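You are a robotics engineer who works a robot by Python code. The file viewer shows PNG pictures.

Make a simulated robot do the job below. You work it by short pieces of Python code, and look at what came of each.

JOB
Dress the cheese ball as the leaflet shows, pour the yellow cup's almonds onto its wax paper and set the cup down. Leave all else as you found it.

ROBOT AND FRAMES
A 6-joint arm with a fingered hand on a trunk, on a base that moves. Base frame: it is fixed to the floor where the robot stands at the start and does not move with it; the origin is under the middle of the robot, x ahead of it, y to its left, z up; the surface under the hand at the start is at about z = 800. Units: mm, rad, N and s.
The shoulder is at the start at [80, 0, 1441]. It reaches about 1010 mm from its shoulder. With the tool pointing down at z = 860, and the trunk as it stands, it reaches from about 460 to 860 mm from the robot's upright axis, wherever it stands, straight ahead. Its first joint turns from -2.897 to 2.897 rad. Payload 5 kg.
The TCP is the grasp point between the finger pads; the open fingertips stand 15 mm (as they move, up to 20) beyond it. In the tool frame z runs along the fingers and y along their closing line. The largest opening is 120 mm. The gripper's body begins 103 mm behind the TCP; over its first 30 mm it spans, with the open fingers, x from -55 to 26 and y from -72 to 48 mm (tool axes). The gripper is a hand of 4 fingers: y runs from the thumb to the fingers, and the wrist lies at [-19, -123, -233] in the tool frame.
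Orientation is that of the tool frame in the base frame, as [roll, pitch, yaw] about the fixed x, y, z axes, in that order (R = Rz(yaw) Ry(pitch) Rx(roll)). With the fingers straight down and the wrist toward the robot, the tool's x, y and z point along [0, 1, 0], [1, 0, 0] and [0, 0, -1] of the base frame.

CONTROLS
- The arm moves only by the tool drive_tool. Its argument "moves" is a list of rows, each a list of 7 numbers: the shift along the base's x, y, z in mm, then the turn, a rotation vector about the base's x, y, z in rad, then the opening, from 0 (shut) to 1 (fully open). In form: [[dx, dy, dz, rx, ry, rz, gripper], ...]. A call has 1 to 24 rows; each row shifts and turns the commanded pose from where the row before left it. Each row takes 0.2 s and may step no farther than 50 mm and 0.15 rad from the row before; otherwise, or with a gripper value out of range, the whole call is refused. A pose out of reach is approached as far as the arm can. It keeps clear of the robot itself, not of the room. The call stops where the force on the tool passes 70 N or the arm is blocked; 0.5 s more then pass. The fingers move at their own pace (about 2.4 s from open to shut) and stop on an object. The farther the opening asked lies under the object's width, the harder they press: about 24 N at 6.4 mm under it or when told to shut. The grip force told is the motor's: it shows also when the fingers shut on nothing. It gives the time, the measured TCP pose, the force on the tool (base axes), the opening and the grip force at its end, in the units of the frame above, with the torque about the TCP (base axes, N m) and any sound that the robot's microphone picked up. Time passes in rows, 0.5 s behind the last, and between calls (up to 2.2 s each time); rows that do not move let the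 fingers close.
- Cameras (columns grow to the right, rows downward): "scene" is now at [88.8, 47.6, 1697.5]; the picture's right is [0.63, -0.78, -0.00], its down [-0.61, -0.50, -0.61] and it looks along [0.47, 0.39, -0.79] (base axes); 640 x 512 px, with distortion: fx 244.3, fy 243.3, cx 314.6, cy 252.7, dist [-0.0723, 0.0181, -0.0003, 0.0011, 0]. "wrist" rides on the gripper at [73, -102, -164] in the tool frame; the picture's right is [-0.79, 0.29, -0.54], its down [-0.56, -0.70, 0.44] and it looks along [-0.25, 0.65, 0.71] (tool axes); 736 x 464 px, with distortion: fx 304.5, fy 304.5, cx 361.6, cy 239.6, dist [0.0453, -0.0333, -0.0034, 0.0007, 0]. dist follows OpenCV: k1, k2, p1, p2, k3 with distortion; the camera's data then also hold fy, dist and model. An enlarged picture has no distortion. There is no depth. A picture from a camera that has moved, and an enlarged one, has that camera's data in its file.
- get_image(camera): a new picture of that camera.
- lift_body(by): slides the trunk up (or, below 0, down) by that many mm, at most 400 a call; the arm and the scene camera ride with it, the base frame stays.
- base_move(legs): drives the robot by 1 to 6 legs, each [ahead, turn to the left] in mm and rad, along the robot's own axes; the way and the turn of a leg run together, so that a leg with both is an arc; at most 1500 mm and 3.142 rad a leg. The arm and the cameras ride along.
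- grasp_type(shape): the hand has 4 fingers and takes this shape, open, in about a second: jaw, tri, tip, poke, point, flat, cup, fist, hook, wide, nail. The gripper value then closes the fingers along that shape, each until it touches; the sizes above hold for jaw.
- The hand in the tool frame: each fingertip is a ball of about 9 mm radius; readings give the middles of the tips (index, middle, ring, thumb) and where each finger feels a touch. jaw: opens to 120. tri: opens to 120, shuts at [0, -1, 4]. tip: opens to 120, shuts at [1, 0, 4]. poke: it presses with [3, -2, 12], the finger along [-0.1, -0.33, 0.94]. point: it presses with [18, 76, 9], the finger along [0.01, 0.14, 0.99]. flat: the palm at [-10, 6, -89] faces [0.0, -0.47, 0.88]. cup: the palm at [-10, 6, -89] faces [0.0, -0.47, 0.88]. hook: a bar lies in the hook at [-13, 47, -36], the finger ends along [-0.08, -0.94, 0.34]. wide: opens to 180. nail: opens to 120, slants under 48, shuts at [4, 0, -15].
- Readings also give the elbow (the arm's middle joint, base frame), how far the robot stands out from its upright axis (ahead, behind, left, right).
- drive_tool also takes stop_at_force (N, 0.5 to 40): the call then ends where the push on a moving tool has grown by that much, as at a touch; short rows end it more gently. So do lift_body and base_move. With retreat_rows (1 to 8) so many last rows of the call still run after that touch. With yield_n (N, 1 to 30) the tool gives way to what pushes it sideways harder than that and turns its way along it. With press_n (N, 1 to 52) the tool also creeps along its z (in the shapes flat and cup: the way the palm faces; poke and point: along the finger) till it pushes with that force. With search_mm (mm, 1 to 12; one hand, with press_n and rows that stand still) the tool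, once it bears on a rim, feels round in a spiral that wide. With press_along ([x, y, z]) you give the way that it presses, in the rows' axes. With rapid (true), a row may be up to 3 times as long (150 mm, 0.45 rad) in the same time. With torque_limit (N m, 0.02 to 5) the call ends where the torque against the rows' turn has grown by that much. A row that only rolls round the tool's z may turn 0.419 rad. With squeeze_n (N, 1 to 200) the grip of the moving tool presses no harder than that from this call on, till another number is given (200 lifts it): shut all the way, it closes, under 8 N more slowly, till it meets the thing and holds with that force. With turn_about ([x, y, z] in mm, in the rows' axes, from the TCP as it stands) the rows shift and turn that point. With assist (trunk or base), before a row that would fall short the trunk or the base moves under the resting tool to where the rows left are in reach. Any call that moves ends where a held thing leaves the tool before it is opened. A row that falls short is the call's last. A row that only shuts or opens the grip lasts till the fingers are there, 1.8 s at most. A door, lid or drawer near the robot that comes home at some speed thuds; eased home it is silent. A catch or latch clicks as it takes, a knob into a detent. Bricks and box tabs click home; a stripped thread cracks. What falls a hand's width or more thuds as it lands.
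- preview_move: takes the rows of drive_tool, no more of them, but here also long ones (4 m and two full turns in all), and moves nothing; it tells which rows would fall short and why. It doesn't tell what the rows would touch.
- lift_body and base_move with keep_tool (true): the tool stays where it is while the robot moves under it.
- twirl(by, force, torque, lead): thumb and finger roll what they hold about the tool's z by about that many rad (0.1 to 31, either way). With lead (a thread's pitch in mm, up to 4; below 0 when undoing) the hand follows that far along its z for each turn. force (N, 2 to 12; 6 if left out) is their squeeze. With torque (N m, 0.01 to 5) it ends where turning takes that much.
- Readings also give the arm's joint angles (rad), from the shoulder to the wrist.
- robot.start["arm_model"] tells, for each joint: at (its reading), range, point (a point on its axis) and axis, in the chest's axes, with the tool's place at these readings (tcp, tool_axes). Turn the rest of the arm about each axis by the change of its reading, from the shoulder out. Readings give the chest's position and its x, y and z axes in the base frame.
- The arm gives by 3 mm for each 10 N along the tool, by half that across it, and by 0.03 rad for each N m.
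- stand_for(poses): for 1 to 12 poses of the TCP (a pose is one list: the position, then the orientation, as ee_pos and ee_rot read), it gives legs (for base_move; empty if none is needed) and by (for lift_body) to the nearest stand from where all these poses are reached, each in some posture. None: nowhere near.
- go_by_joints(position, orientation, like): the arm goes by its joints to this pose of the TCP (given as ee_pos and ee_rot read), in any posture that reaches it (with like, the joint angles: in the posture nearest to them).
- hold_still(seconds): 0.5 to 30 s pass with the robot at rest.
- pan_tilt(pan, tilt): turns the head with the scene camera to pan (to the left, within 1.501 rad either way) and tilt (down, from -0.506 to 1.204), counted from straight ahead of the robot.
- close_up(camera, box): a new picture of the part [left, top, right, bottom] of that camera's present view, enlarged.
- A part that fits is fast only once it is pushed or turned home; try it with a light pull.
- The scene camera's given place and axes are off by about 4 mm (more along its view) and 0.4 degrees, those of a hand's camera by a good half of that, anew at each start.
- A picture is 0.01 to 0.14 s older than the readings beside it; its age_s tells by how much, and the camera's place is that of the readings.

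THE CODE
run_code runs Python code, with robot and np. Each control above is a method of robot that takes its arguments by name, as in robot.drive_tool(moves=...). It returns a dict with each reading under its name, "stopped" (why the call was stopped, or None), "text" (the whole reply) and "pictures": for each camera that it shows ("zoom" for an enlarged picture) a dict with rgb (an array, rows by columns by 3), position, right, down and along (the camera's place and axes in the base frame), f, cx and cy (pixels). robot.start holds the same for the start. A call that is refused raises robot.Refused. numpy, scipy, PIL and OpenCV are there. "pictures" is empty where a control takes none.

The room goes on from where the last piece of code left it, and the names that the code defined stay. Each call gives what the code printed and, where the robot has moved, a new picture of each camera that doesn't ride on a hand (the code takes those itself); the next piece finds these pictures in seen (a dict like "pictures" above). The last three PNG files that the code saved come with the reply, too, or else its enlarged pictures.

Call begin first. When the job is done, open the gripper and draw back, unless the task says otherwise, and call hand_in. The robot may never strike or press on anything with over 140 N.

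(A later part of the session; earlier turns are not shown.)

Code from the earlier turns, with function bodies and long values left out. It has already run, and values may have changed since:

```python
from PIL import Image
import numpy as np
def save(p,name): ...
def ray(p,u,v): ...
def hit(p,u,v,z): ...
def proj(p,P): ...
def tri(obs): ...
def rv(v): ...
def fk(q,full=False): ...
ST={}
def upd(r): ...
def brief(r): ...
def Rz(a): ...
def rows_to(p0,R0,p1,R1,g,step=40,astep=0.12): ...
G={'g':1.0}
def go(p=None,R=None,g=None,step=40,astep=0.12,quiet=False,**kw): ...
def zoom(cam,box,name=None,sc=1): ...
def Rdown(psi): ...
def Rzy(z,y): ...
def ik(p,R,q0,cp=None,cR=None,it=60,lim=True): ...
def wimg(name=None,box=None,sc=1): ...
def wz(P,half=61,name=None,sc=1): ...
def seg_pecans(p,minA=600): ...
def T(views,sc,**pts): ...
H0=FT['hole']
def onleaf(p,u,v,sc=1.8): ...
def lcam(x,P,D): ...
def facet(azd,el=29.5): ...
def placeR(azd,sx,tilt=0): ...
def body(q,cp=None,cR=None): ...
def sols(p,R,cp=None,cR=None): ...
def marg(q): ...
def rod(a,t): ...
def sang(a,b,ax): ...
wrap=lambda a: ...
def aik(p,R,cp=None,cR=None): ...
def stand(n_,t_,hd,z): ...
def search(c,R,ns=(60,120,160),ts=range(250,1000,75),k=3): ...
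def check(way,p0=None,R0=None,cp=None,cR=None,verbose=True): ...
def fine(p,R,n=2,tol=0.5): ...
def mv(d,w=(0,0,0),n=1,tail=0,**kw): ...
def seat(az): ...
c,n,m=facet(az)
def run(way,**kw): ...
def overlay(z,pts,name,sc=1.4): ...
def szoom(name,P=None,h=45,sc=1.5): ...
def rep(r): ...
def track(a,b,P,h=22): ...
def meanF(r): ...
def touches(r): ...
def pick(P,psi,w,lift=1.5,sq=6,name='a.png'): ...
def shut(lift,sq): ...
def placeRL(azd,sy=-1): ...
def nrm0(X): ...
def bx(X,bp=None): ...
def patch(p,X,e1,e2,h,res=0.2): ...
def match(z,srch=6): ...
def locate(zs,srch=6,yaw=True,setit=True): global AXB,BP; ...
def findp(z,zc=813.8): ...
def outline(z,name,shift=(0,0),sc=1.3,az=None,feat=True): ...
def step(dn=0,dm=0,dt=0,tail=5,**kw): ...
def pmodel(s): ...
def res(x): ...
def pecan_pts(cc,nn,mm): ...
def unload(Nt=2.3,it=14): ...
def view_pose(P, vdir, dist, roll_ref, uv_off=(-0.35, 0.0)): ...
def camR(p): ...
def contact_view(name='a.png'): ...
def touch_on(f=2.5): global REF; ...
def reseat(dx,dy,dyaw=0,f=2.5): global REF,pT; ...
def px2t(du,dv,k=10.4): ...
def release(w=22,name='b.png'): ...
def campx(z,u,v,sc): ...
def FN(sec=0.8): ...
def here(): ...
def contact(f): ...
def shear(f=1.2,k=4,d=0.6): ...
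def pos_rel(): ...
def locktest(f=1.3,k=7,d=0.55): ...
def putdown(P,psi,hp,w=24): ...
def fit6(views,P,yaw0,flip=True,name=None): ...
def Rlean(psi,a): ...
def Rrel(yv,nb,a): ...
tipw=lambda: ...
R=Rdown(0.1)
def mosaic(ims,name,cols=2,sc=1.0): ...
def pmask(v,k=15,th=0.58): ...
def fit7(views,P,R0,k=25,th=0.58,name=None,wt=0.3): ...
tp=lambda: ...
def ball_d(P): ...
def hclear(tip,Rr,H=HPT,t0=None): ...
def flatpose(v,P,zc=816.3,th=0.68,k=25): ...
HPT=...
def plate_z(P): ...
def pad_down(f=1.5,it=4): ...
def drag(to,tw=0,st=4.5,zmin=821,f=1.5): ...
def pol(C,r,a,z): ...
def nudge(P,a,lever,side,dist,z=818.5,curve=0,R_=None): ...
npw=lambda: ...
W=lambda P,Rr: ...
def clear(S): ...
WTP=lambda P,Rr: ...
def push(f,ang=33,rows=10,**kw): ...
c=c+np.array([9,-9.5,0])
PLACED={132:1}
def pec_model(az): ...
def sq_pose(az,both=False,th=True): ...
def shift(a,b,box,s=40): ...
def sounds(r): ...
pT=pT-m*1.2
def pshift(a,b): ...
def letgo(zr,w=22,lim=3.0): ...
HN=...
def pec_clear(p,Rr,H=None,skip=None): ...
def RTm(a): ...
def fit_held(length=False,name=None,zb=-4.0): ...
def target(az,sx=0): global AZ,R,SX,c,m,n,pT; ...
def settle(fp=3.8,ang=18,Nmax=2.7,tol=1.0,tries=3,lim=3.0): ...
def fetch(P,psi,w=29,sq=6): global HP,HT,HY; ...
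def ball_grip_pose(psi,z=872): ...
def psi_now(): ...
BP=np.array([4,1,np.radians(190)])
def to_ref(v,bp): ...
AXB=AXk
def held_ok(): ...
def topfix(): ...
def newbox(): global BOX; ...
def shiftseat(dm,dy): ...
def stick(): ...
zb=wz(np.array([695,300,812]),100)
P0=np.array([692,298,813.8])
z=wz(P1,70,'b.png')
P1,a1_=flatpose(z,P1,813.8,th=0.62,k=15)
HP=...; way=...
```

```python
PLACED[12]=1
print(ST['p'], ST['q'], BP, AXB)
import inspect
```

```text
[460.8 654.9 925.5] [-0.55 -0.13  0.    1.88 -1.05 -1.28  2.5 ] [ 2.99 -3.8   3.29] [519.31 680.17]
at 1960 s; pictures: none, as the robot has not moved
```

```python
c_,n,m_=facet(12+np.degrees(BP[2]))
way=[(ST['p']+n*30+[0,0,50],ST['R']),(np.array([470,650,1040.]),Rdown(0.2))]
if check(way):
    print(run(way))
    zt=wz(np.r_[AXB,900.],105,'top.png'); print(locate([zt],srch=7))
    save(zt['full']['rgb'],'w.png') if False else None
print(ST['p'],ST['q'])
```

```text
seg [436.35 645.75 990.27] marg 0.47 jump 0.02 {'leaf': 316, 'ball': 51, 'crown': 105, 'tin': 513, 'table': 102, 'cup': 202} [-0.59 -0.15  0.    2.09 -1.03 -1.41  2.35]
  seg [ 470.  650. 1040.] marg 0.18 jump 0.18 {'leaf': 305, 'ball': 110, 'crown': 136, 'tin': 489, 'table': 167, 'cup': 246} [-0.14  0.28  0.    2.19 -0.11 -1.82  0.12]
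True
ball [ 3.12 -2.5 ] yaw deg 188.7 n 27 ['hole', 'H', 'I', 'M1', 'M3', 'M4', 'M5', 'M6', 'M7', 'M12', 'M13', 'b0', 'b1', 'b2', 'b3', 'b4', 'b5', 'b6', 'b7', 'b8', 'b10', 'b13', 'b17', 'b18', 'b19', 'b22', 'b25'] med res 0.09
[ 3.12 -2.5   3.29]
[ 468.4  650.9 1042.4] [-0.14  0.28  0.    2.19 -0.11 -1.83  0.11]
at 1965 s; pictures: scene, top.png
```

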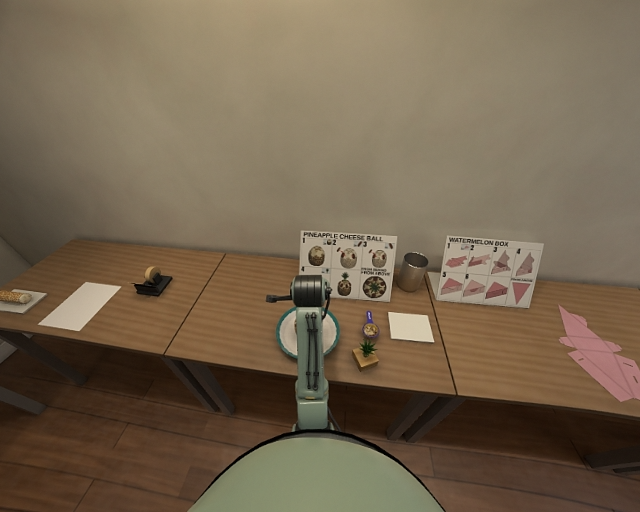

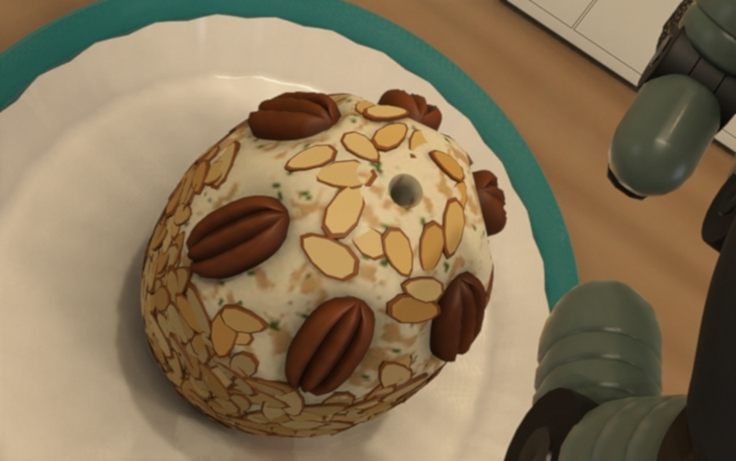

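```python
z=zoom('scene',[292,222,404,310],'leaf.png',2)
print(HN, HPT)
```

```text
[[   3.6   -0.8   -8.5    2. ]
 [   4.    24.   -15.4    9. ]
 [   3.   -24.   -16.     9. ]
 [   3.    41.   -24.    11. ]
 [   3.   -43.   -22.    11. ]
 [   3.    50.   -48.    12. ]
 [   3.   -50.   -50.    14. ]
 [   8.   -48.   -85.    22. ]
 [ -35.    30.   -38.    12. ]
 [ -35.     3.   -42.    12. ]
 [ -12.    32.   -36.    12. ]
 [ -12.     5.   -36.    11. ]
 [ -38.    38.   -70.    14. ]
 [ -38.    15.  -105.    22. ]
 [ -35.   -25.  -120.    22. ]
 [ -35.   -55.  -145.    24. ]
 [  73.  -102.  -164.    25. ]] [[  18.9   76.8   -1.     9. ]
 [  18.5   74.   -20.    11. ]
 [  18.    70.   -45.    11.5]
 [  17.    65.   -70.    12. ]
 [  15.    55.   -95.    16. ]
 [  24.    40.   -32.    10. ]
 [  22.    13.   -35.    12. ]
 [  15.   -15.   -55.    14. ]
 [   5.   -40.   -85.    22. ]
 [ -12.    42.   -24.    11. ]
 [ -35.    40.   -28.    11. ]
 [ -12.    12.   -26.    11. ]
 [ -35.    10.   -32.    11. ]
 [ -12.    40.   -60.    13. ]
 [ -38.    38.   -65.    13. ]
 [  73.  -102.  -164.    25. ]]
at 1965 s; pictures: leaf.png
```

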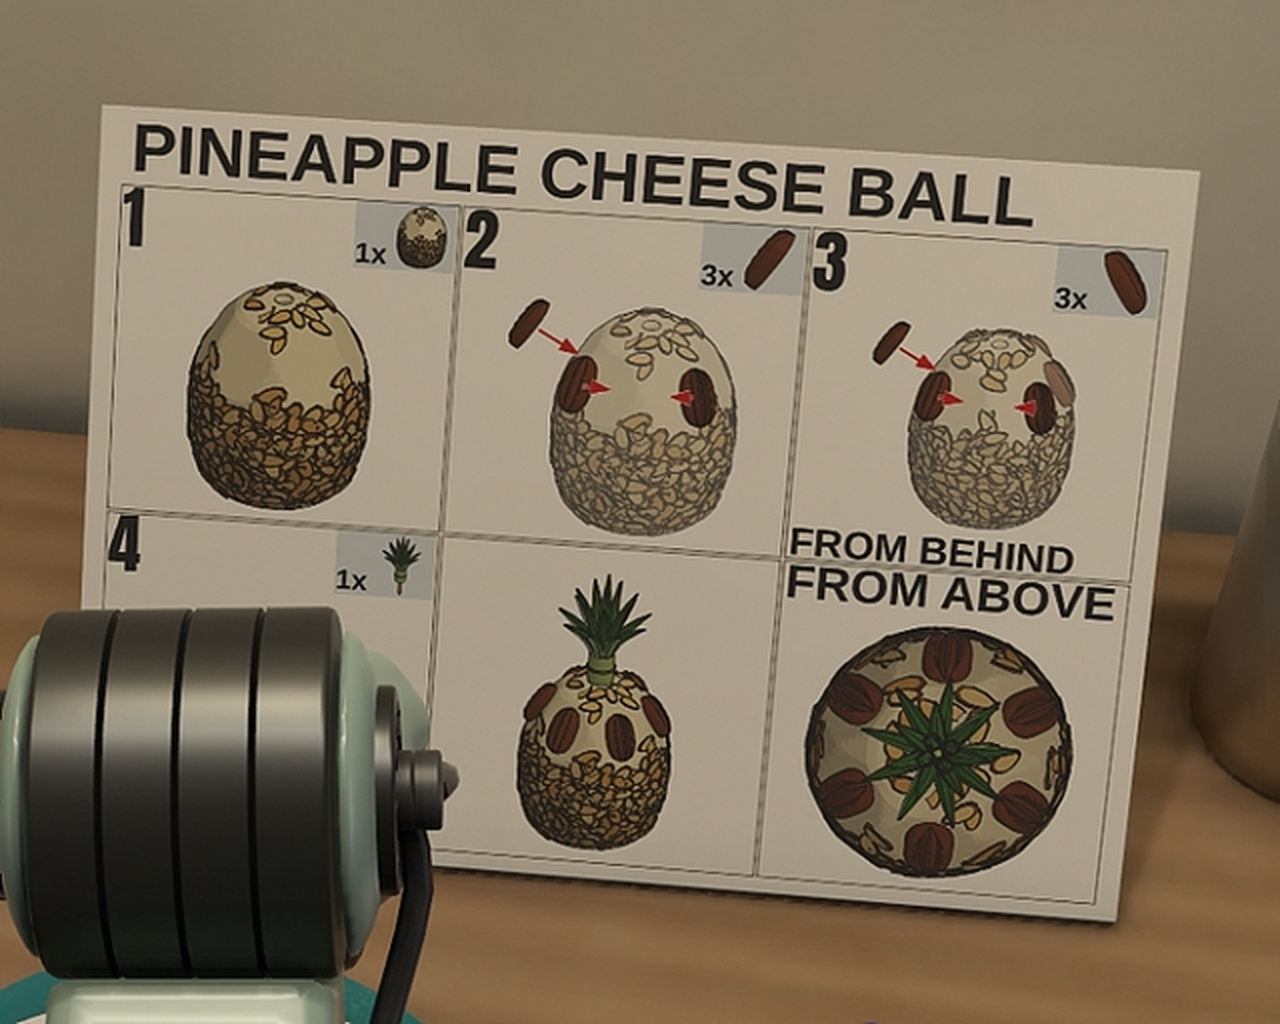

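```python
r=upd(robot.lift_body(by=1478-ST['cp'][2])); print(ST['cp'],ST['p'])
r=upd(robot.grasp_type(shape='tip')); G['g']=1.0
print(r['text'])
for psi in (-69.5,-40,0,40,80,101,106):
    for zz in (912,960,990):
        s=aik(np.r_[AXB,zz],Rdown(np.radians(psi)))
        print(psi,zz, None if not s else (round(marg(s[0]),2), s[0], clear(body(s[0]))))
```

```text
[ -87.8  441.7 1477.5] [ 468.3  651.3 1106.5]
clock: 1966.8
ee_pos: [468.4, 651.4, 1106.9]
ee_rot: [3.142, 0.001, 1.773]
ft_force: [0.7, 1.1, 0.0]
moment: [0.01, 0.03, 0.01]
opening: 114.8
grip_force: 0.1
shape: tip
fingertips: [[-0.5, 66.1, 3.7], [-10.5, -4.3, -55.9], [-33.2, -8.8, -66.4], [1.0, -66.9, 2.7]]
joint angles: [-0.141, 0.278, 0.0, 2.194, -0.112, -1.831, 0.115]
elbow: [128.0, 515.3, 1099.0]
trunk travel left (down, up): [-756.0, 84.0]
robot x, y, heading: [-85.5, 443.7, 0.242]
stands out: [668.0, 296.0, 338.0, 338.0]
chest position: [-87.9, 441.7, 1477.4]
chest axes: [[0.9711, 0.2387, 0.0], [-0.2387, 0.9711, 0.0], [0.0, 0.0, 1.0]]
head pan, tilt: [0.099, 0.698]
-69.5 912 (0.18, array([-0.37,  0.5 ,  0.  ,  1.2 , -0.65, -1.83,  1.7 ]), {'leaf': 230, 'ball': 11, 'crown': 142, 'tin': 448, 'table': 128, 'cup': 195})
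-69.5 960 (0.08, array([-0.37,  0.51,  0.  ,  1.32, -0.67, -1.93,  1.61]), {'leaf': 253, 'ball': 52, 'crown': 167, 'tin': 457, 'table': 176, 'cup': 228})
-69.5 990 (0.01, array([-0.37,  0.53,  0.  ,  1.38, -0.69, -1.99,  1.56]), {'leaf': 267, 'ball': 80, 'crown': 186, 'tin': 464, 'table': 206, 'cup': 250})
-40 912 (0.42, array([-0.35,  0.33,  0.  ,  1.46, -0.62, -1.59,  1.21]), {'leaf': 211, 'ball': 11, 'crown': 146, 'tin': 442, 'table': 128, 'cup': 192})
-40 960 (0.31, array([-0.35,  0.36,  0.  ,  1.57, -0.62, -1.7 ,  1.13]), {'leaf': 234, 'ball': 52, 'crown': 170, 'tin': 451, 'table': 176, 'cup': 225})
-40 990 (0.25, array([-0.35,  0.38,  0.  ,  1.63, -0.63, -1.76,  1.09]), {'leaf': 249, 'ball': 80, 'crown': 189, 'tin': 458, 'table': 206, 'cup': 247})
0 912 (0.73, array([-0.22,  0.2 ,  0.  ,  1.66, -0.28, -1.28,  0.46]), {'leaf': 197, 'ball': 11, 'crown': 167, 'tin': 437, 'table': 128, 'cup': 200})
0 960 (0.6, array([-0.22,  0.22,  0.  ,  1.77, -0.27, -1.41,  0.42]), {'leaf': 220, 'ball': 52, 'crown': 192, 'tin': 446, 'table': 176, 'cup': 232})
0 990 (0.52, array([-0.22,  0.25,  0.  ,  1.83, -0.27, -1.49,  0.4 ]), {'leaf': 234, 'ball': 80, 'crown': 209, 'tin': 454, 'table': 206, 'cup': 254})
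40 912 (0.75, array([-0.03,  0.22,  0.  ,  1.62,  0.26, -1.26, -0.43]), {'leaf': 192, 'ball': 11, 'crown': 154, 'tin': 452, 'table': 129, 'cup': 214})
40 960 (0.62, array([-0.03,  0.25,  0.  ,  1.73,  0.25, -1.39, -0.39]), {'leaf': 215, 'ball': 52, 'crown': 173, 'tin': 460, 'table': 177, 'cup': 241})
40 990 (0.54, array([-0.03,  0.28,  0.  ,  1.79,  0.25, -1.47, -0.37]), {'leaf': 229, 'ball': 80, 'crown': 189, 'tin': 468, 'table': 207, 'cup': 261})
80 912 (0.49, array([ 0.06,  0.4 ,  0.  ,  1.36,  0.6 , -1.52, -1.17]), {'leaf': 197, 'ball': 11, 'crown': 139, 'tin': 416, 'table': 129, 'cup': 190})
80 960 (0.38, array([ 0.06,  0.42,  0.  ,  1.47,  0.6 , -1.63, -1.1 ]), {'leaf': 220, 'ball': 52, 'crown': 160, 'tin': 437, 'table': 177, 'cup': 219})
80 990 (0.32, array([ 0.06,  0.44,  0.  ,  1.53,  0.6 , -1.69, -1.05]), {'leaf': 235, 'ball': 80, 'crown': 177, 'tin': 452, 'table': 207, 'cup': 240})
101 912 (0.34, array([ 0.06,  0.53,  0.  ,  1.15,  0.65, -1.67, -1.51]), {'leaf': 208, 'ball': 11, 'crown': 142, 'tin': 385, 'table': 129, 'cup': 184})
101 960 (0.23, array([ 0.06,  0.54,  0.  ,  1.28,  0.66, -1.77, -1.43]), {'leaf': 231, 'ball': 52, 'crown': 163, 'tin': 407, 'table': 177, 'cup': 214})
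101 990 (0.17, array([ 0.06,  0.55,  0.  ,  1.34,  0.67, -1.84, -1.38]), {'leaf': 245, 'ball': 80, 'crown': 180, 'tin': 423, 'table': 207, 'cup': 235})
106 912 (0.31, array([ 0.06,  0.56,  0.  ,  1.09,  0.65, -1.7 , -1.59]), {'leaf': 211, 'ball': 11, 'crown': 144, 'tin': 379, 'table': 129, 'cup': 184})
106 960 (0.2, array([ 0.06,  0.57,  0.  ,  1.22,  0.66, -1.81, -1.51]), {'leaf': 234, 'ball': 52, 'crown': 165, 'tin': 402, 'table': 177, 'cup': 214})
106 990 (0.14, array([ 0.06,  0.58,  0.  ,  1.29,  0.68, -1.87, -1.46]), {'leaf': 248, 'ball': 80, 'crown': 181, 'tin': 417, 'table': 207, 'cup': 235})
at 1967 s; pictures: scene
```

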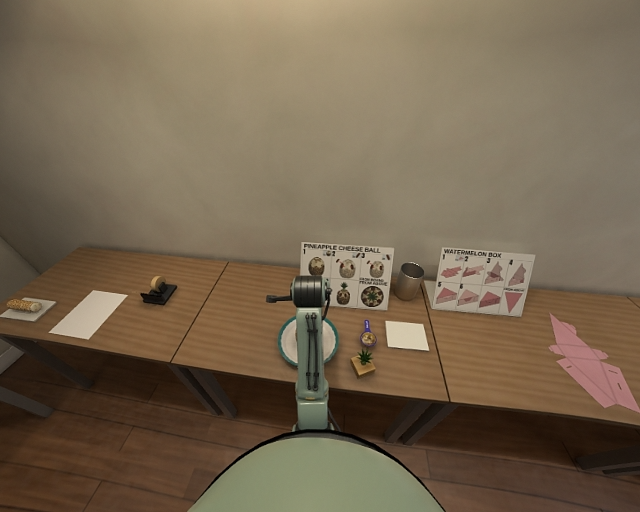

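```python
PS=-69.3
way=[(np.r_[AXB,1020.],Rdown(np.radians(-20))),(np.r_[AXB,975.],Rdown(np.radians(-55))),(np.r_[AXB,958.],Rdown(np.radians(PS)))]
if check(way): print(run(way,step=25,astep=0.1))
zt=wz(np.r_[AXB,905.],150,'top.png',1.3); print(locate([zt],srch=7,setit=False)); print(ST['p'],psi_now(),ST['q'])
Image.fromarray(zt['full']['rgb']).save('w.png')
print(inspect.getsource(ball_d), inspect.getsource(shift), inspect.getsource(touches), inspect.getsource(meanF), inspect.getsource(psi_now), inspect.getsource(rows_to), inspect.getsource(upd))
```

```text
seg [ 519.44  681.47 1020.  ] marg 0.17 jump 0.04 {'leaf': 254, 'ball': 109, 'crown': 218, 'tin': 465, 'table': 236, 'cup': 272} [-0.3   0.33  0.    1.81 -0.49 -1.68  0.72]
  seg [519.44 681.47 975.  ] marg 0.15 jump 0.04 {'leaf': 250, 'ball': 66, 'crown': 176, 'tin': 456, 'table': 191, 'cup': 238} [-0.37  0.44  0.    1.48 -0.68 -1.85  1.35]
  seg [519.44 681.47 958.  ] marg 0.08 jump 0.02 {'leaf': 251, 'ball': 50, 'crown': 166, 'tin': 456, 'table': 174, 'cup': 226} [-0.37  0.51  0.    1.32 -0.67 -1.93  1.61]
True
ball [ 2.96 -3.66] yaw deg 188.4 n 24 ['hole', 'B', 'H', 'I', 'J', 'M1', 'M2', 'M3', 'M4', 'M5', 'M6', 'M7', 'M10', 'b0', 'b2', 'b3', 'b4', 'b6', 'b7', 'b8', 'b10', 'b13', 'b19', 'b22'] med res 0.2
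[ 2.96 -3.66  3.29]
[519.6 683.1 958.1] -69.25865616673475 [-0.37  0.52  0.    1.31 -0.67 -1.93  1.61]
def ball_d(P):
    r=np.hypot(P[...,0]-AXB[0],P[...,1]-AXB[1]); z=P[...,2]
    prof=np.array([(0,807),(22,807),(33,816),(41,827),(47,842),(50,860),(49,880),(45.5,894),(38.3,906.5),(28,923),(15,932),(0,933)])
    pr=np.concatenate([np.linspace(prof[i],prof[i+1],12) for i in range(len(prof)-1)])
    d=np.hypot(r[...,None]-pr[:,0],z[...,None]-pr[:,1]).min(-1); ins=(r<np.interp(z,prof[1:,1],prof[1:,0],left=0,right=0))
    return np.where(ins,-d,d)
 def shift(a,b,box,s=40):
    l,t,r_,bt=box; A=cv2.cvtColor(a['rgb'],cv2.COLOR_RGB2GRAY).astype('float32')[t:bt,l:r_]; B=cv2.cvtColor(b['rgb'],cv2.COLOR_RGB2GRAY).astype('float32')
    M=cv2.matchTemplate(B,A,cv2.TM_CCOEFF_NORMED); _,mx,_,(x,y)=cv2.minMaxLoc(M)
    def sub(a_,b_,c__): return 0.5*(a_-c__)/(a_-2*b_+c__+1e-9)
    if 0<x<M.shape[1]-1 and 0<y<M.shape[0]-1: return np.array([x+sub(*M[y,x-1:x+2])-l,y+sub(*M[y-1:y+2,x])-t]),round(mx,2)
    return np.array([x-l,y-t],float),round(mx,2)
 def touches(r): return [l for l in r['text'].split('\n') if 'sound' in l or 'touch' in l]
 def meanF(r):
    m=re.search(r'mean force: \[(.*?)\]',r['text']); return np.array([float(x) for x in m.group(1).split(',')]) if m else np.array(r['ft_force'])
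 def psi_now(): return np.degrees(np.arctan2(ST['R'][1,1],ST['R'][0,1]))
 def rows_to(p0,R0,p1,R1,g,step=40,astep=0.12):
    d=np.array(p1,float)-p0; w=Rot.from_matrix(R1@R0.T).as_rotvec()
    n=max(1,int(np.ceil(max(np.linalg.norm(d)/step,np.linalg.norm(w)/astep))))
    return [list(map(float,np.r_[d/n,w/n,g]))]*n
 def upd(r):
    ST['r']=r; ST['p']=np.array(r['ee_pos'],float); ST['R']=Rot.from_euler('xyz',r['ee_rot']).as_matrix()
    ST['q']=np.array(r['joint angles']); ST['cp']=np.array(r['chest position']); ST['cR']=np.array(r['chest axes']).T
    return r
at 1972 s; pictures: scene, top.png, w.png
```

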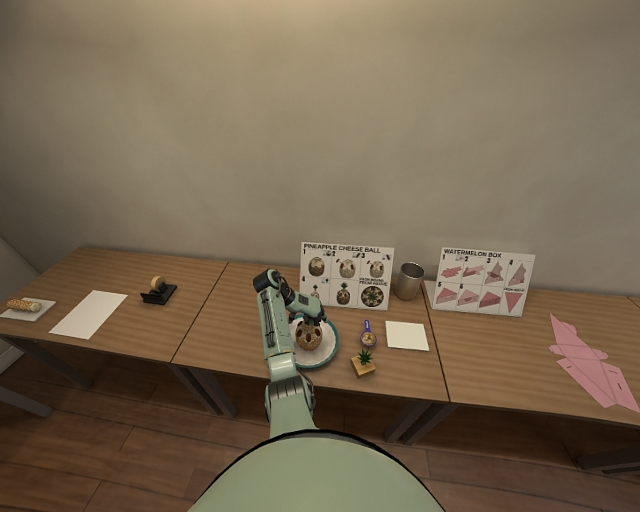

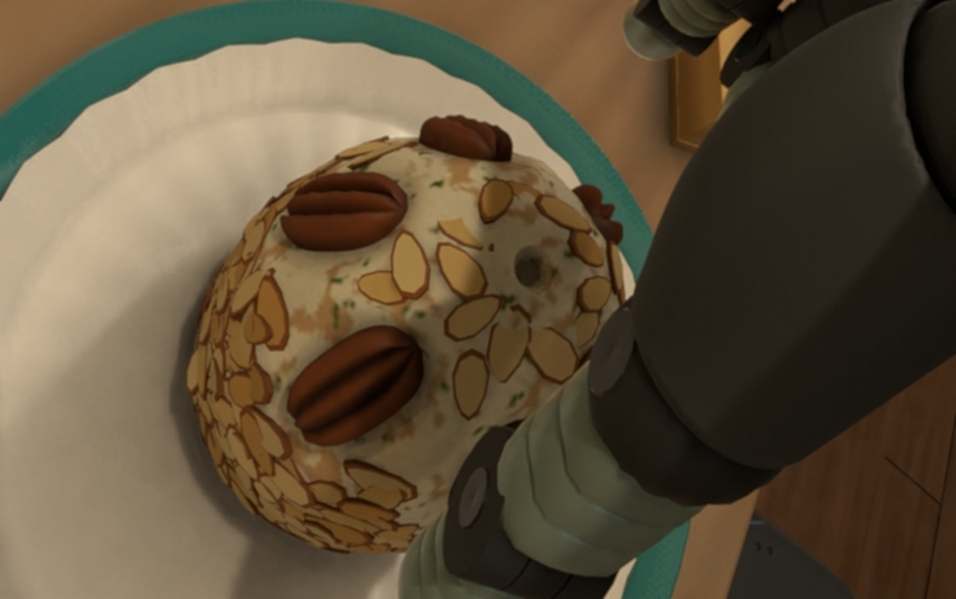

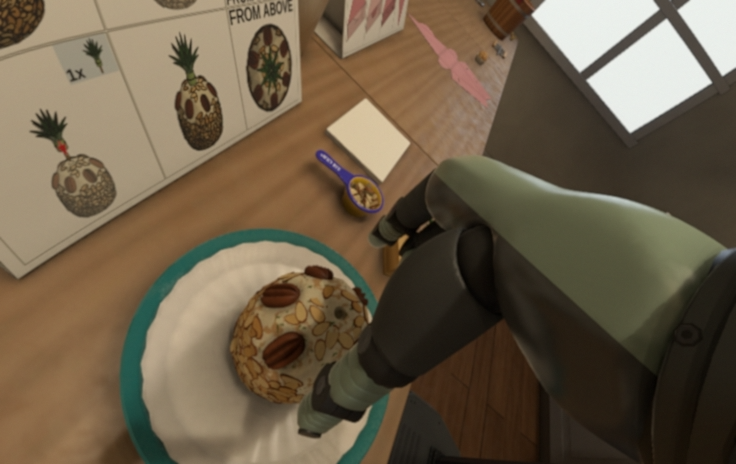

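```python
AXB=np.array([519.3,680.8]); BP[:2]=AXB-H0[:2]; BP[2]=np.radians(188.5); PS=-69.5
r=go(np.r_[AXB,925.],Rdown(np.radians(PS)),step=10,stop_at_force=2)
szoom('s.png',np.r_[AXB,910],26,1.5)
if not r['stopped']:
    r=go(np.r_[AXB,911.],Rdown(np.radians(PS)),step=4,stop_at_force=2); print(touches(r))
szoom('s2.png',np.r_[AXB,910],26,1.5)
zt=wz(np.r_[AXB,905.],180,'top.png',1.3)
```

```text
t 1973.2 stop None pos [518.4, 680.2, 923.7] rot [3.139, 0.0, 0.363] F [0.7, -0.4, 0.0] open 116.9 gf 0.1 q [-0.368, 0.497, 0.0, 1.243, -0.653, -1.854, 1.665]
    joints allow a turn about the tool's z of: [0.524, -4.014]
t 1974.5 stop None pos [520.3, 679.5, 912.5] rot [3.141, 0.001, 0.354] F [0.2, 0.3, 0.1] open 116.9 gf 0.1 q [-0.368, 0.501, 0.0, 1.201, -0.646, -1.829, 1.695]
    joints allow a turn about the tool's z of: [0.873, -3.84]
[]
at 1974 s; pictures: scene, s.png, s2.png, top.png
```

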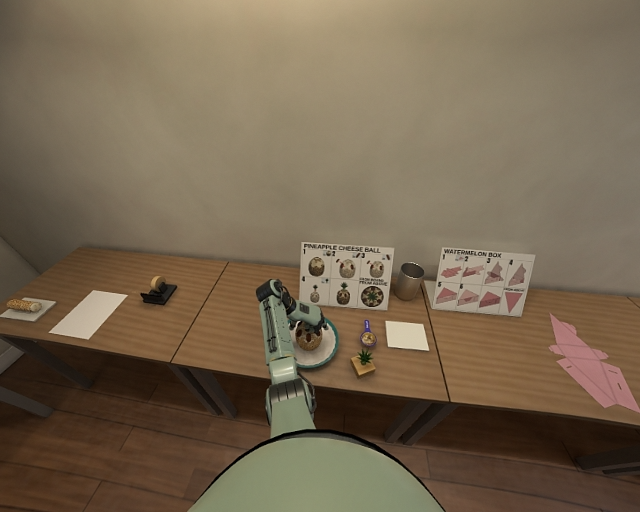

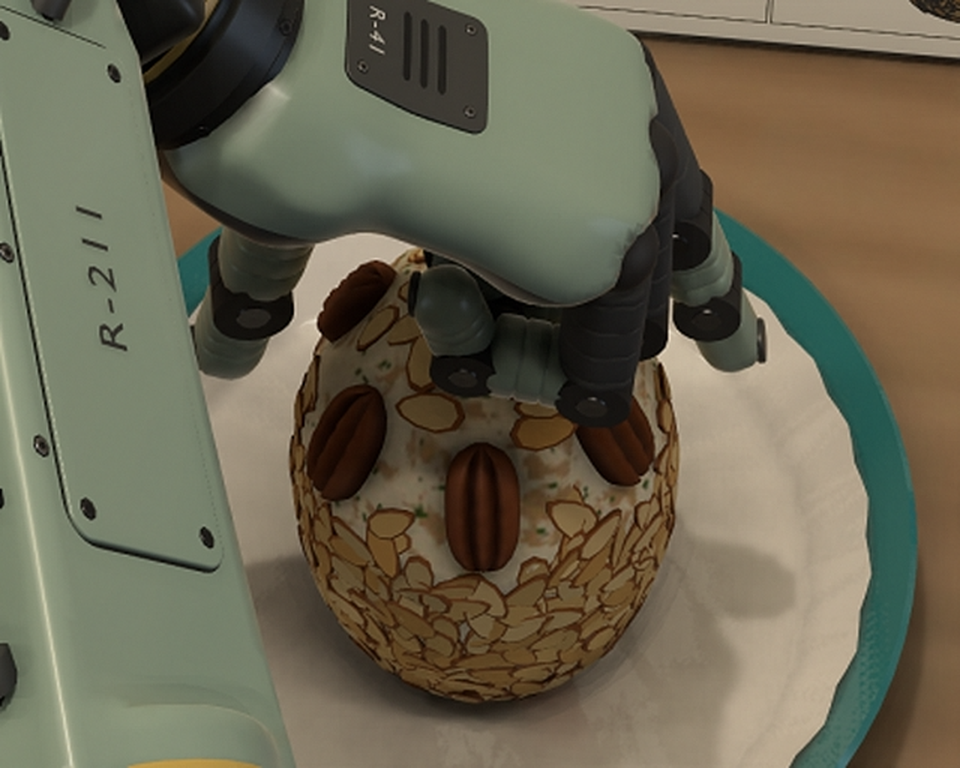

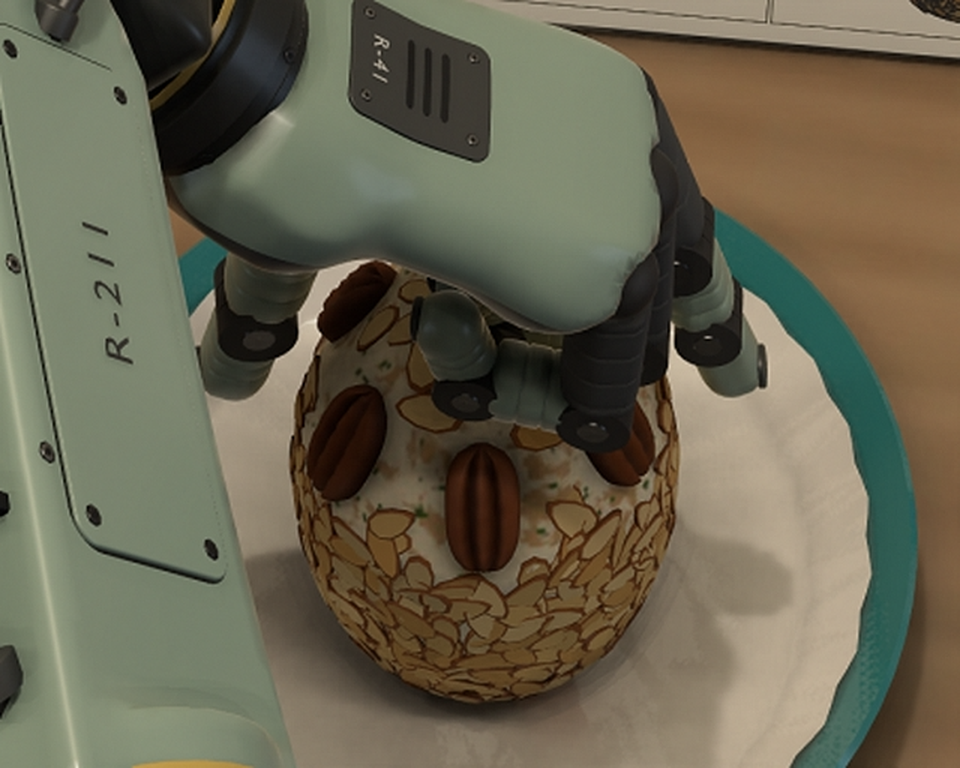

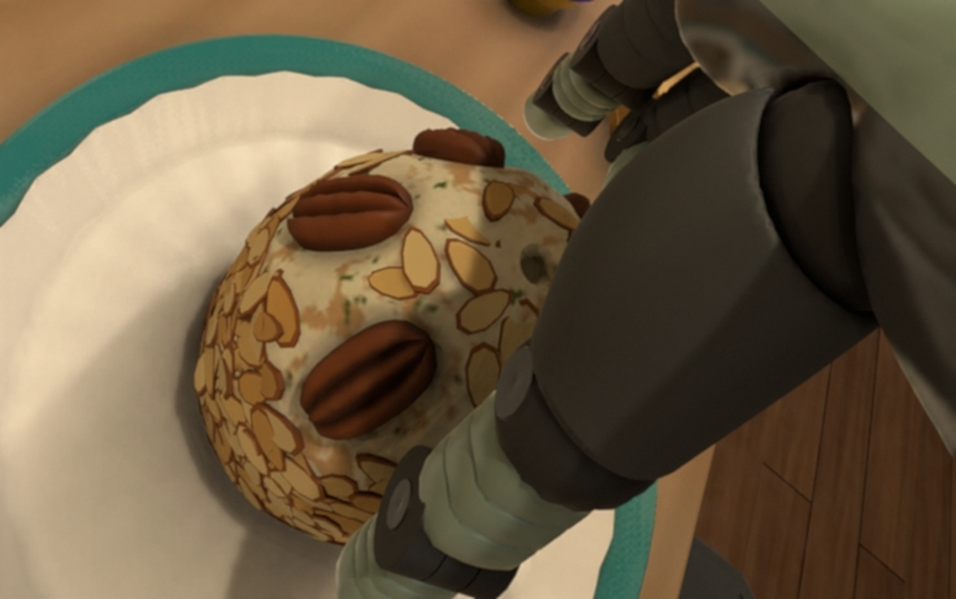

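```python
r=go(np.r_[AXB,910.],Rdown(np.radians(PS)),step=2,stop_at_force=2); print(touches(r))
G['g']=92/120; r=mv([0,0,0],n=1,tail=1,squeeze_n=1); print(r['opening'],r['fingertips'],touches(r),ST['p'],meanF(r))
szoom('s2.png',np.r_[AXB,910],22,1.5)
zt=wz(np.r_[AXB,905.],180,'top.png',1.3)
print(locate([zt],srch=6,setit=False))
ft=ST['p']+np.array(r['fingertips'])@ST['R'].T; 
for k in (0,3): d=ft[k]-np.r_[AXB,0]; print(k,np.hypot(*d[:2]).round(1),np.degrees(np.arctan2(d[1],d[0])).round(1),d[2].round(1),ball_d(ft[k])-9)
```

```text
t 1975.3 stop None pos [518.0, 680.1, 910.3] rot [3.141, -0.001, 0.354] F [0.8, 1.0, 0.0] open 116.9 gf 0.2 q [-0.372, 0.499, 0.0, 1.197, -0.646, -1.827, 1.702]
    joints allow a turn about the tool's z of: [0.873, -3.84]
[]
92.3 [[0.3, 54.8, 5.1], [-11.4, -4.1, -55.4], [-33.2, -8.8, -66.4], [0.6, -56.2, 3.9]] [] [518.1 680.1 910.3] [-0.04 -0.08 -0.03]
ball [ 3.66 -2.35] yaw deg 188.5 n 17 ['hole', 'B', 'H', 'I', 'J', 'M1', 'M2', 'M3', 'M4', 'M5', 'M6', 'M7', 'M10', 'b2', 'b6', 'b8', 'b19'] med res 0.23
[ 3.66 -2.35  3.29]
0 55.1 -70.8 905.2 4.888114338346844
3 56.0 111.1 906.4 6.240729422706192
at 1978 s; pictures: scene, s2.png, top.png
```

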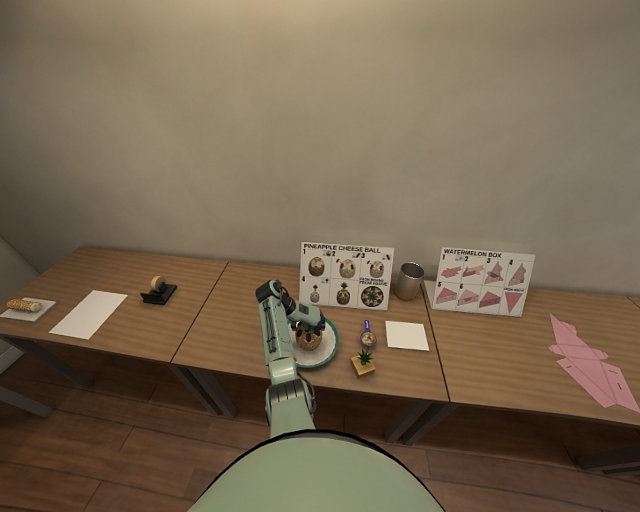

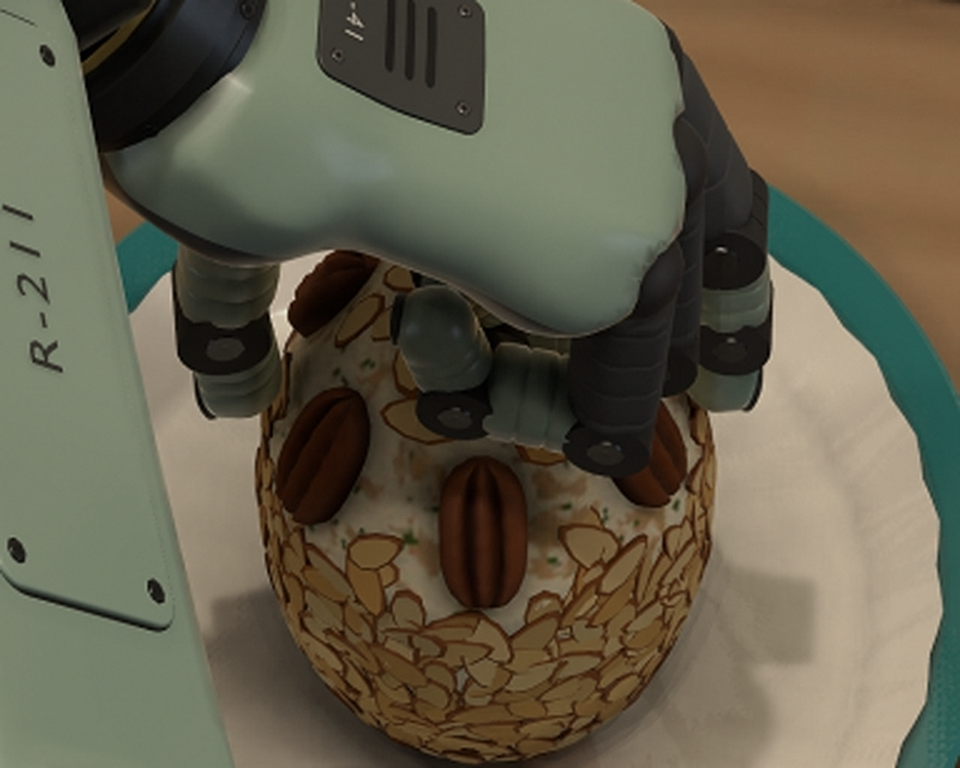

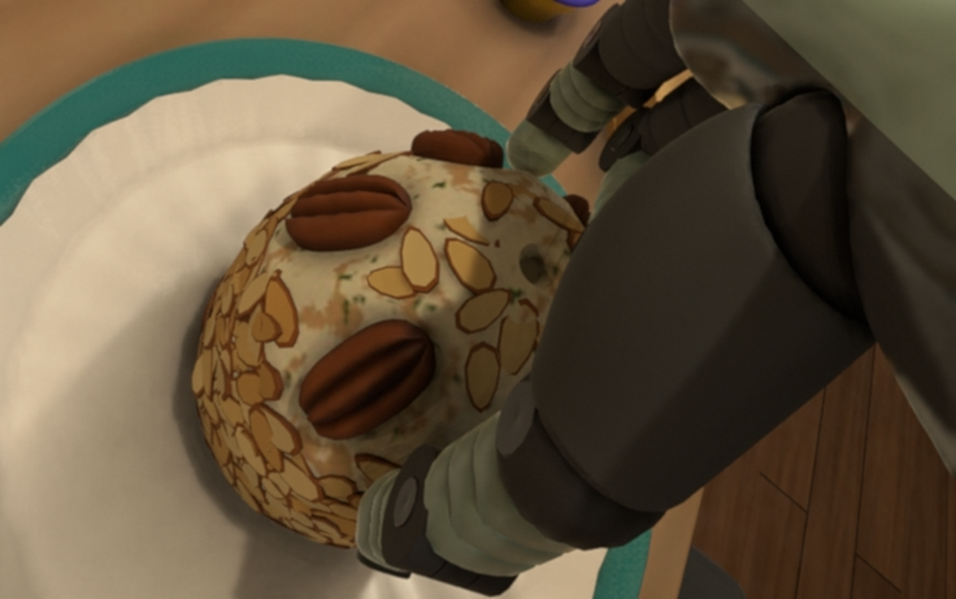

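```python
AXB=np.array([519.8,681.4]); BP[:2]=AXB-H0[:2]
r=mv([1.5,1.0,0],n=1,tail=1); print(ST['p'])
z0=wz(np.r_[AXB,905.],180)
G['g']=70/120; r=mv([0,0,0],n=1,tail=4,squeeze_n=2); print(r['opening'],r['grip_force'],r['fingertips'],touches(r),ST['p'],meanF(r))
r=mv([0,0,0],n=1,tail=3,squeeze_n=5); print(r['opening'],r['grip_force'],r['fingertips'],touches(r),ST['p'],meanF(r))
szoom('s2.png',np.r_[AXB,910],22,1.5)
zt=wz(np.r_[AXB,905.],180,'top.png',1.3)
print(locate([zt],srch=6,setit=False))
```

```text
[520.  682.5 909.7]
84.3 1.9 [[0.9, 50.8, 5.5], [-11.1, -3.6, -59.8], [-32.8, -7.6, -68.9], [0.2, -53.5, 3.2]] ['touch: [[0.6, 43.6, 8.4], -, -, [-0.7, -45.2, 7.6]]'] [520.1 682.3 910. ] [ 0.18 -0.29  0.03]
83.5 5.1 [[0.4, 49.8, 5.0], [-10.2, -2.8, -65.8], [-32.9, -5.6, -74.7], [-1.3, -52.1, 3.3]] ['touch: [[0.5, 44.2, 7.5], -, -, [-0.8, -45.3, 6.8]]'] [520.1 682.3 910.1] [ 0.55 -1.13  0.89]
ball [ 2.72 -3.14] yaw deg 188.8 n 16 ['hole', 'B', 'H', 'I', 'J', 'M1', 'M2', 'M3', 'M4', 'M5', 'M6', 'M7', 'M10', 'b2', 'b8', 'b19'] med res 0.15
[ 2.72 -3.14  3.3 ]
at 1981 s; pictures: scene, s2.png, top.png
```

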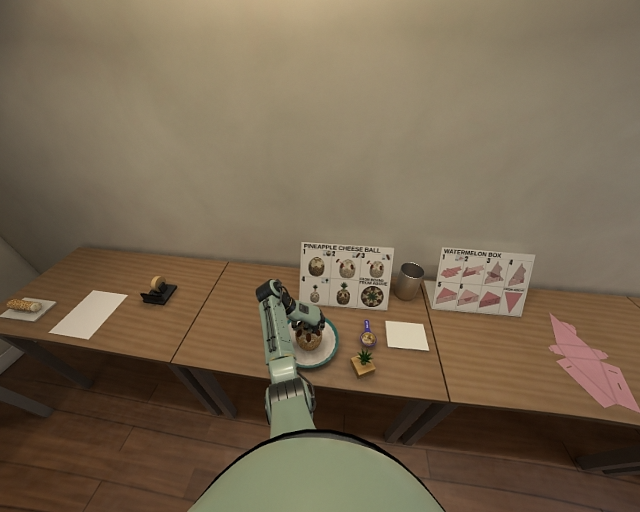

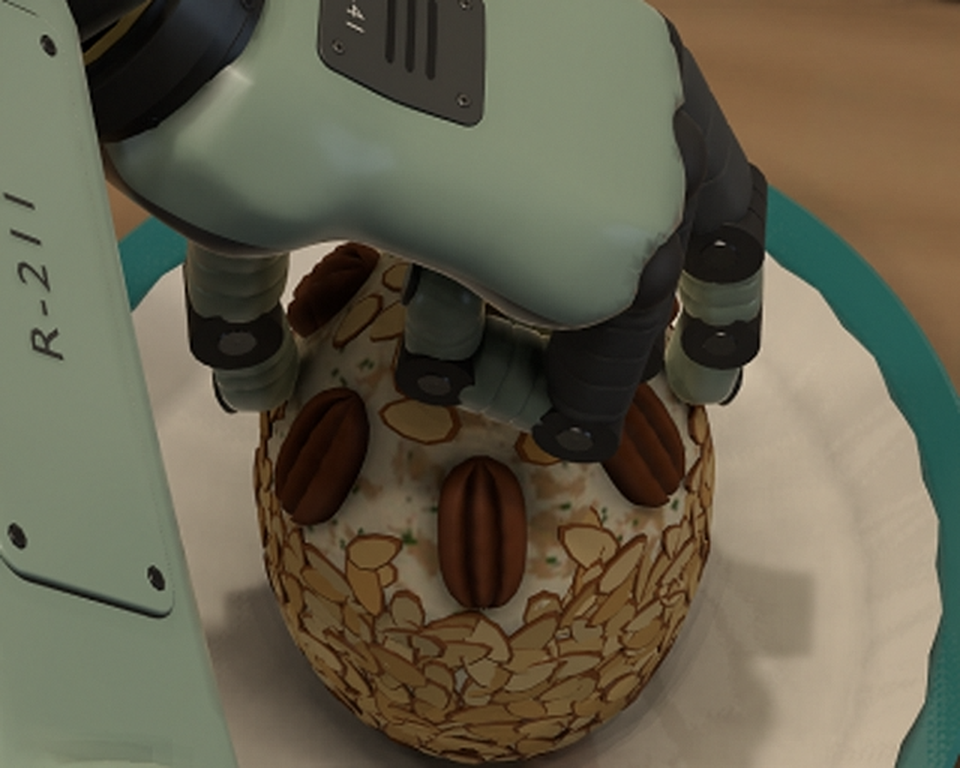

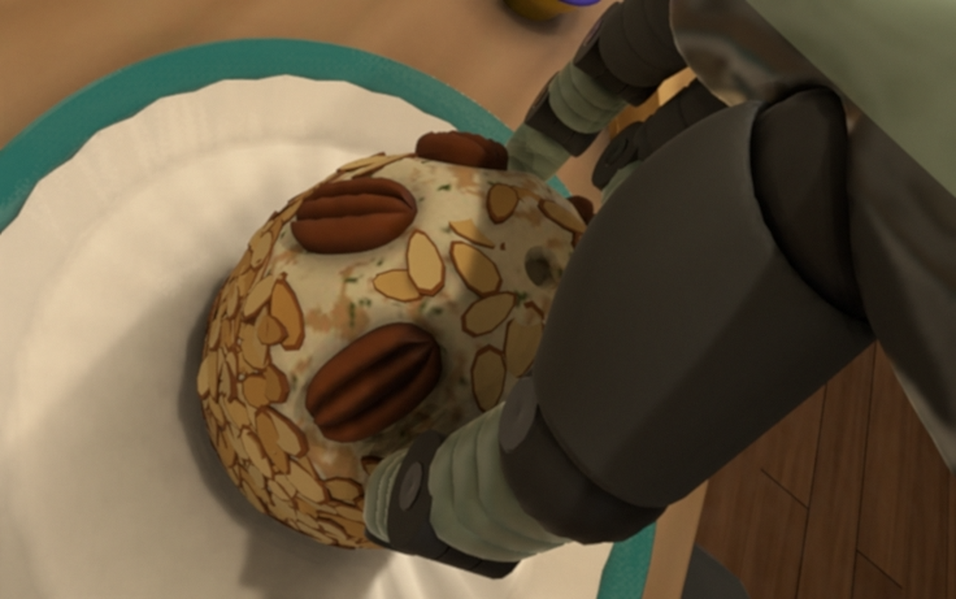

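```python
zref=zt; psi_ref=psi_now(); yaw_ref=188.6
def turnstep(dd,astep=0.03,name=None,d=(0,0,0)):
    global BP,AXB
    n=int(np.ceil(abs(np.radians(dd))/astep))
    r=mv(d,(0,0,np.radians(dd)),n=n,tail=2)
    BP[2]+=np.radians(dd); BP[:2]+=np.array(d[:2]); AXB=H0[:2]+BP[:2]
    z=wz(np.r_[AXB,905.],180,name,1.3); x=locate([z],srch=7)
    lag=(psi_now()-psi_ref)-(np.degrees(BP[2])-yaw_ref)
    print('psi',round(psi_now(),1),'lag',round(lag,1),'p',ST['p'],'AXB',AXB,'F',meanF(r),r['moment'],'open',r['opening'],r['grip_force'],r['fingertips'][0],r['fingertips'][3],touches(r),r['stopped'])
    return lag
print(turnstep(6,0.02))
```

```text
ball [ 3.32 -1.77] yaw deg 192.1 n 16 ['hole', 'B', 'H', 'I', 'J', 'M1', 'M2', 'M3', 'M4', 'M5', 'M6', 'M7', 'M10', 'b2', 'b8', 'b19'] med res 0.25
psi -64.0 lag 2.3 p [520.5 682.3 910.3] AXB [519.64 682.2 ] F [1.41 0.73 1.83] [0.0, -0.02, -0.13] open 83.3 5.1 [0.4, 49.8, 5.0] [0.9, -51.3, 3.8] ['touch: [[0.7, 42.7, 6.9], -, -, [0.0, -45.3, 6.9]]'] None
2.3369598083591185
at 1983 s; pictures: scene, 2710_zoom.png
```

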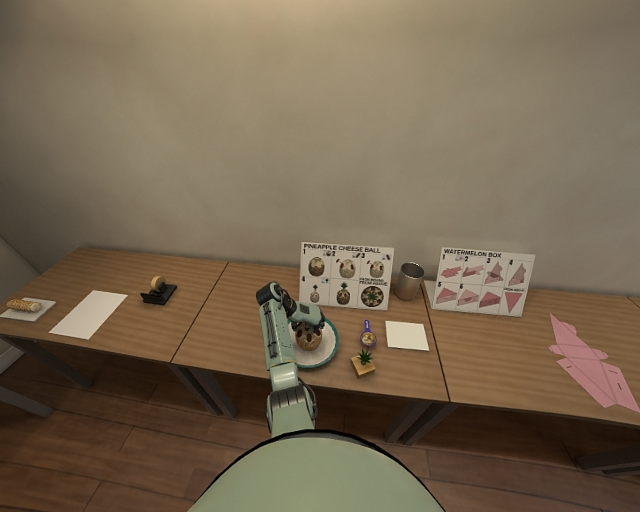

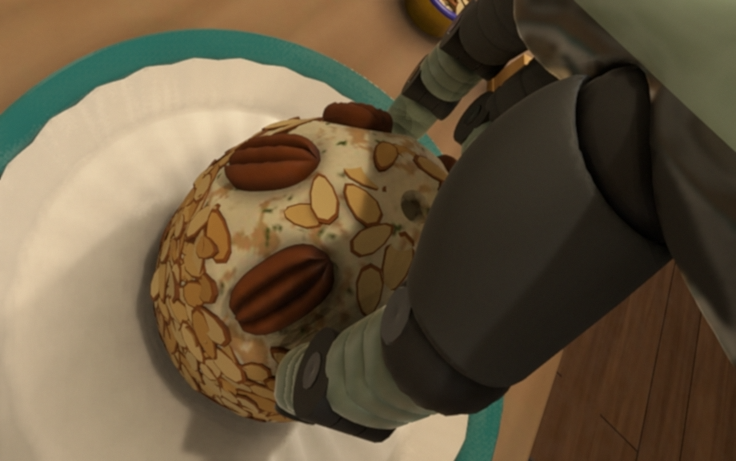

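```python
r=mv([0,0,0],n=1,tail=1,squeeze_n=6)
for dd in (8,12,15):
    lag=turnstep(dd,0.03,'top.png')
    if lag>4: break
szoom('s2.png',np.r_[AXB,910],24,1.5)
```

```text
ball [ 3.27 -3.66] yaw deg 199.4 n 17 ['hole', 'B', 'H', 'I', 'J', 'M1', 'M2', 'M3', 'M4', 'M5', 'M6', 'M7', 'M10', 'b2', 'b6', 'b8', 'b19'] med res 0.16
psi -55.6 lag 3.4 p [520.3 682.5 910.2] AXB [519.59 680.31] F [-0.08  0.    4.36] [-0.09, -0.05, -0.18] open 83.9 6.1 [-0.2, 49.9, 5.1] [0.9, -51.3, 3.8] ['touch: [[-0.4, 44.2, 8.3], -, -, [-0.2, -44.6, 7.6]]'] None
ball [ 1.32 -3.68] yaw deg 211.2 n 16 ['hole', 'B', 'H', 'I', 'J', 'M1', 'M2', 'M3', 'M4', 'M5', 'M6', 'M7', 'M10', 'b2', 'b8', 'b19'] med res 0.16
psi -43.8 lag 3.4 p [520.5 683.2 911.7] AXB [517.64 680.28] F [0.13 0.46 3.27] [-0.02, -0.03, -0.12] open 83.8 6.1 [-0.2, 49.9, 5.1] [-0.1, -52.2, 4.8] ['touch: [[-0.1, 43.4, 8.9], -, -, [-0.3, -43.9, 7.7]]'] None
ball [ 1.57 -3.74] yaw deg 225.3 n 16 ['hole', 'B', 'H', 'I', 'J', 'M1', 'M2', 'M3', 'M4', 'M5', 'M6', 'M7', 'M10', 'b2', 'b8', 'b19'] med res 0.26
psi -28.9 lag 4.1 p [520.1 682.5 911.7] AXB [517.89 680.22] F [ 0.44 -0.38  2.49] [-0.02, -0.03, -0.11] open 82.7 6.4 [-0.2, 49.9, 5.1] [-0.1, -52.2, 4.8] ['touch: [[-0.6, 44.2, 8.2], -, -, [-0.9, -43.6, 7.0]]'] None
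at 1989 s; pictures: scene, top.png, s2.png
```

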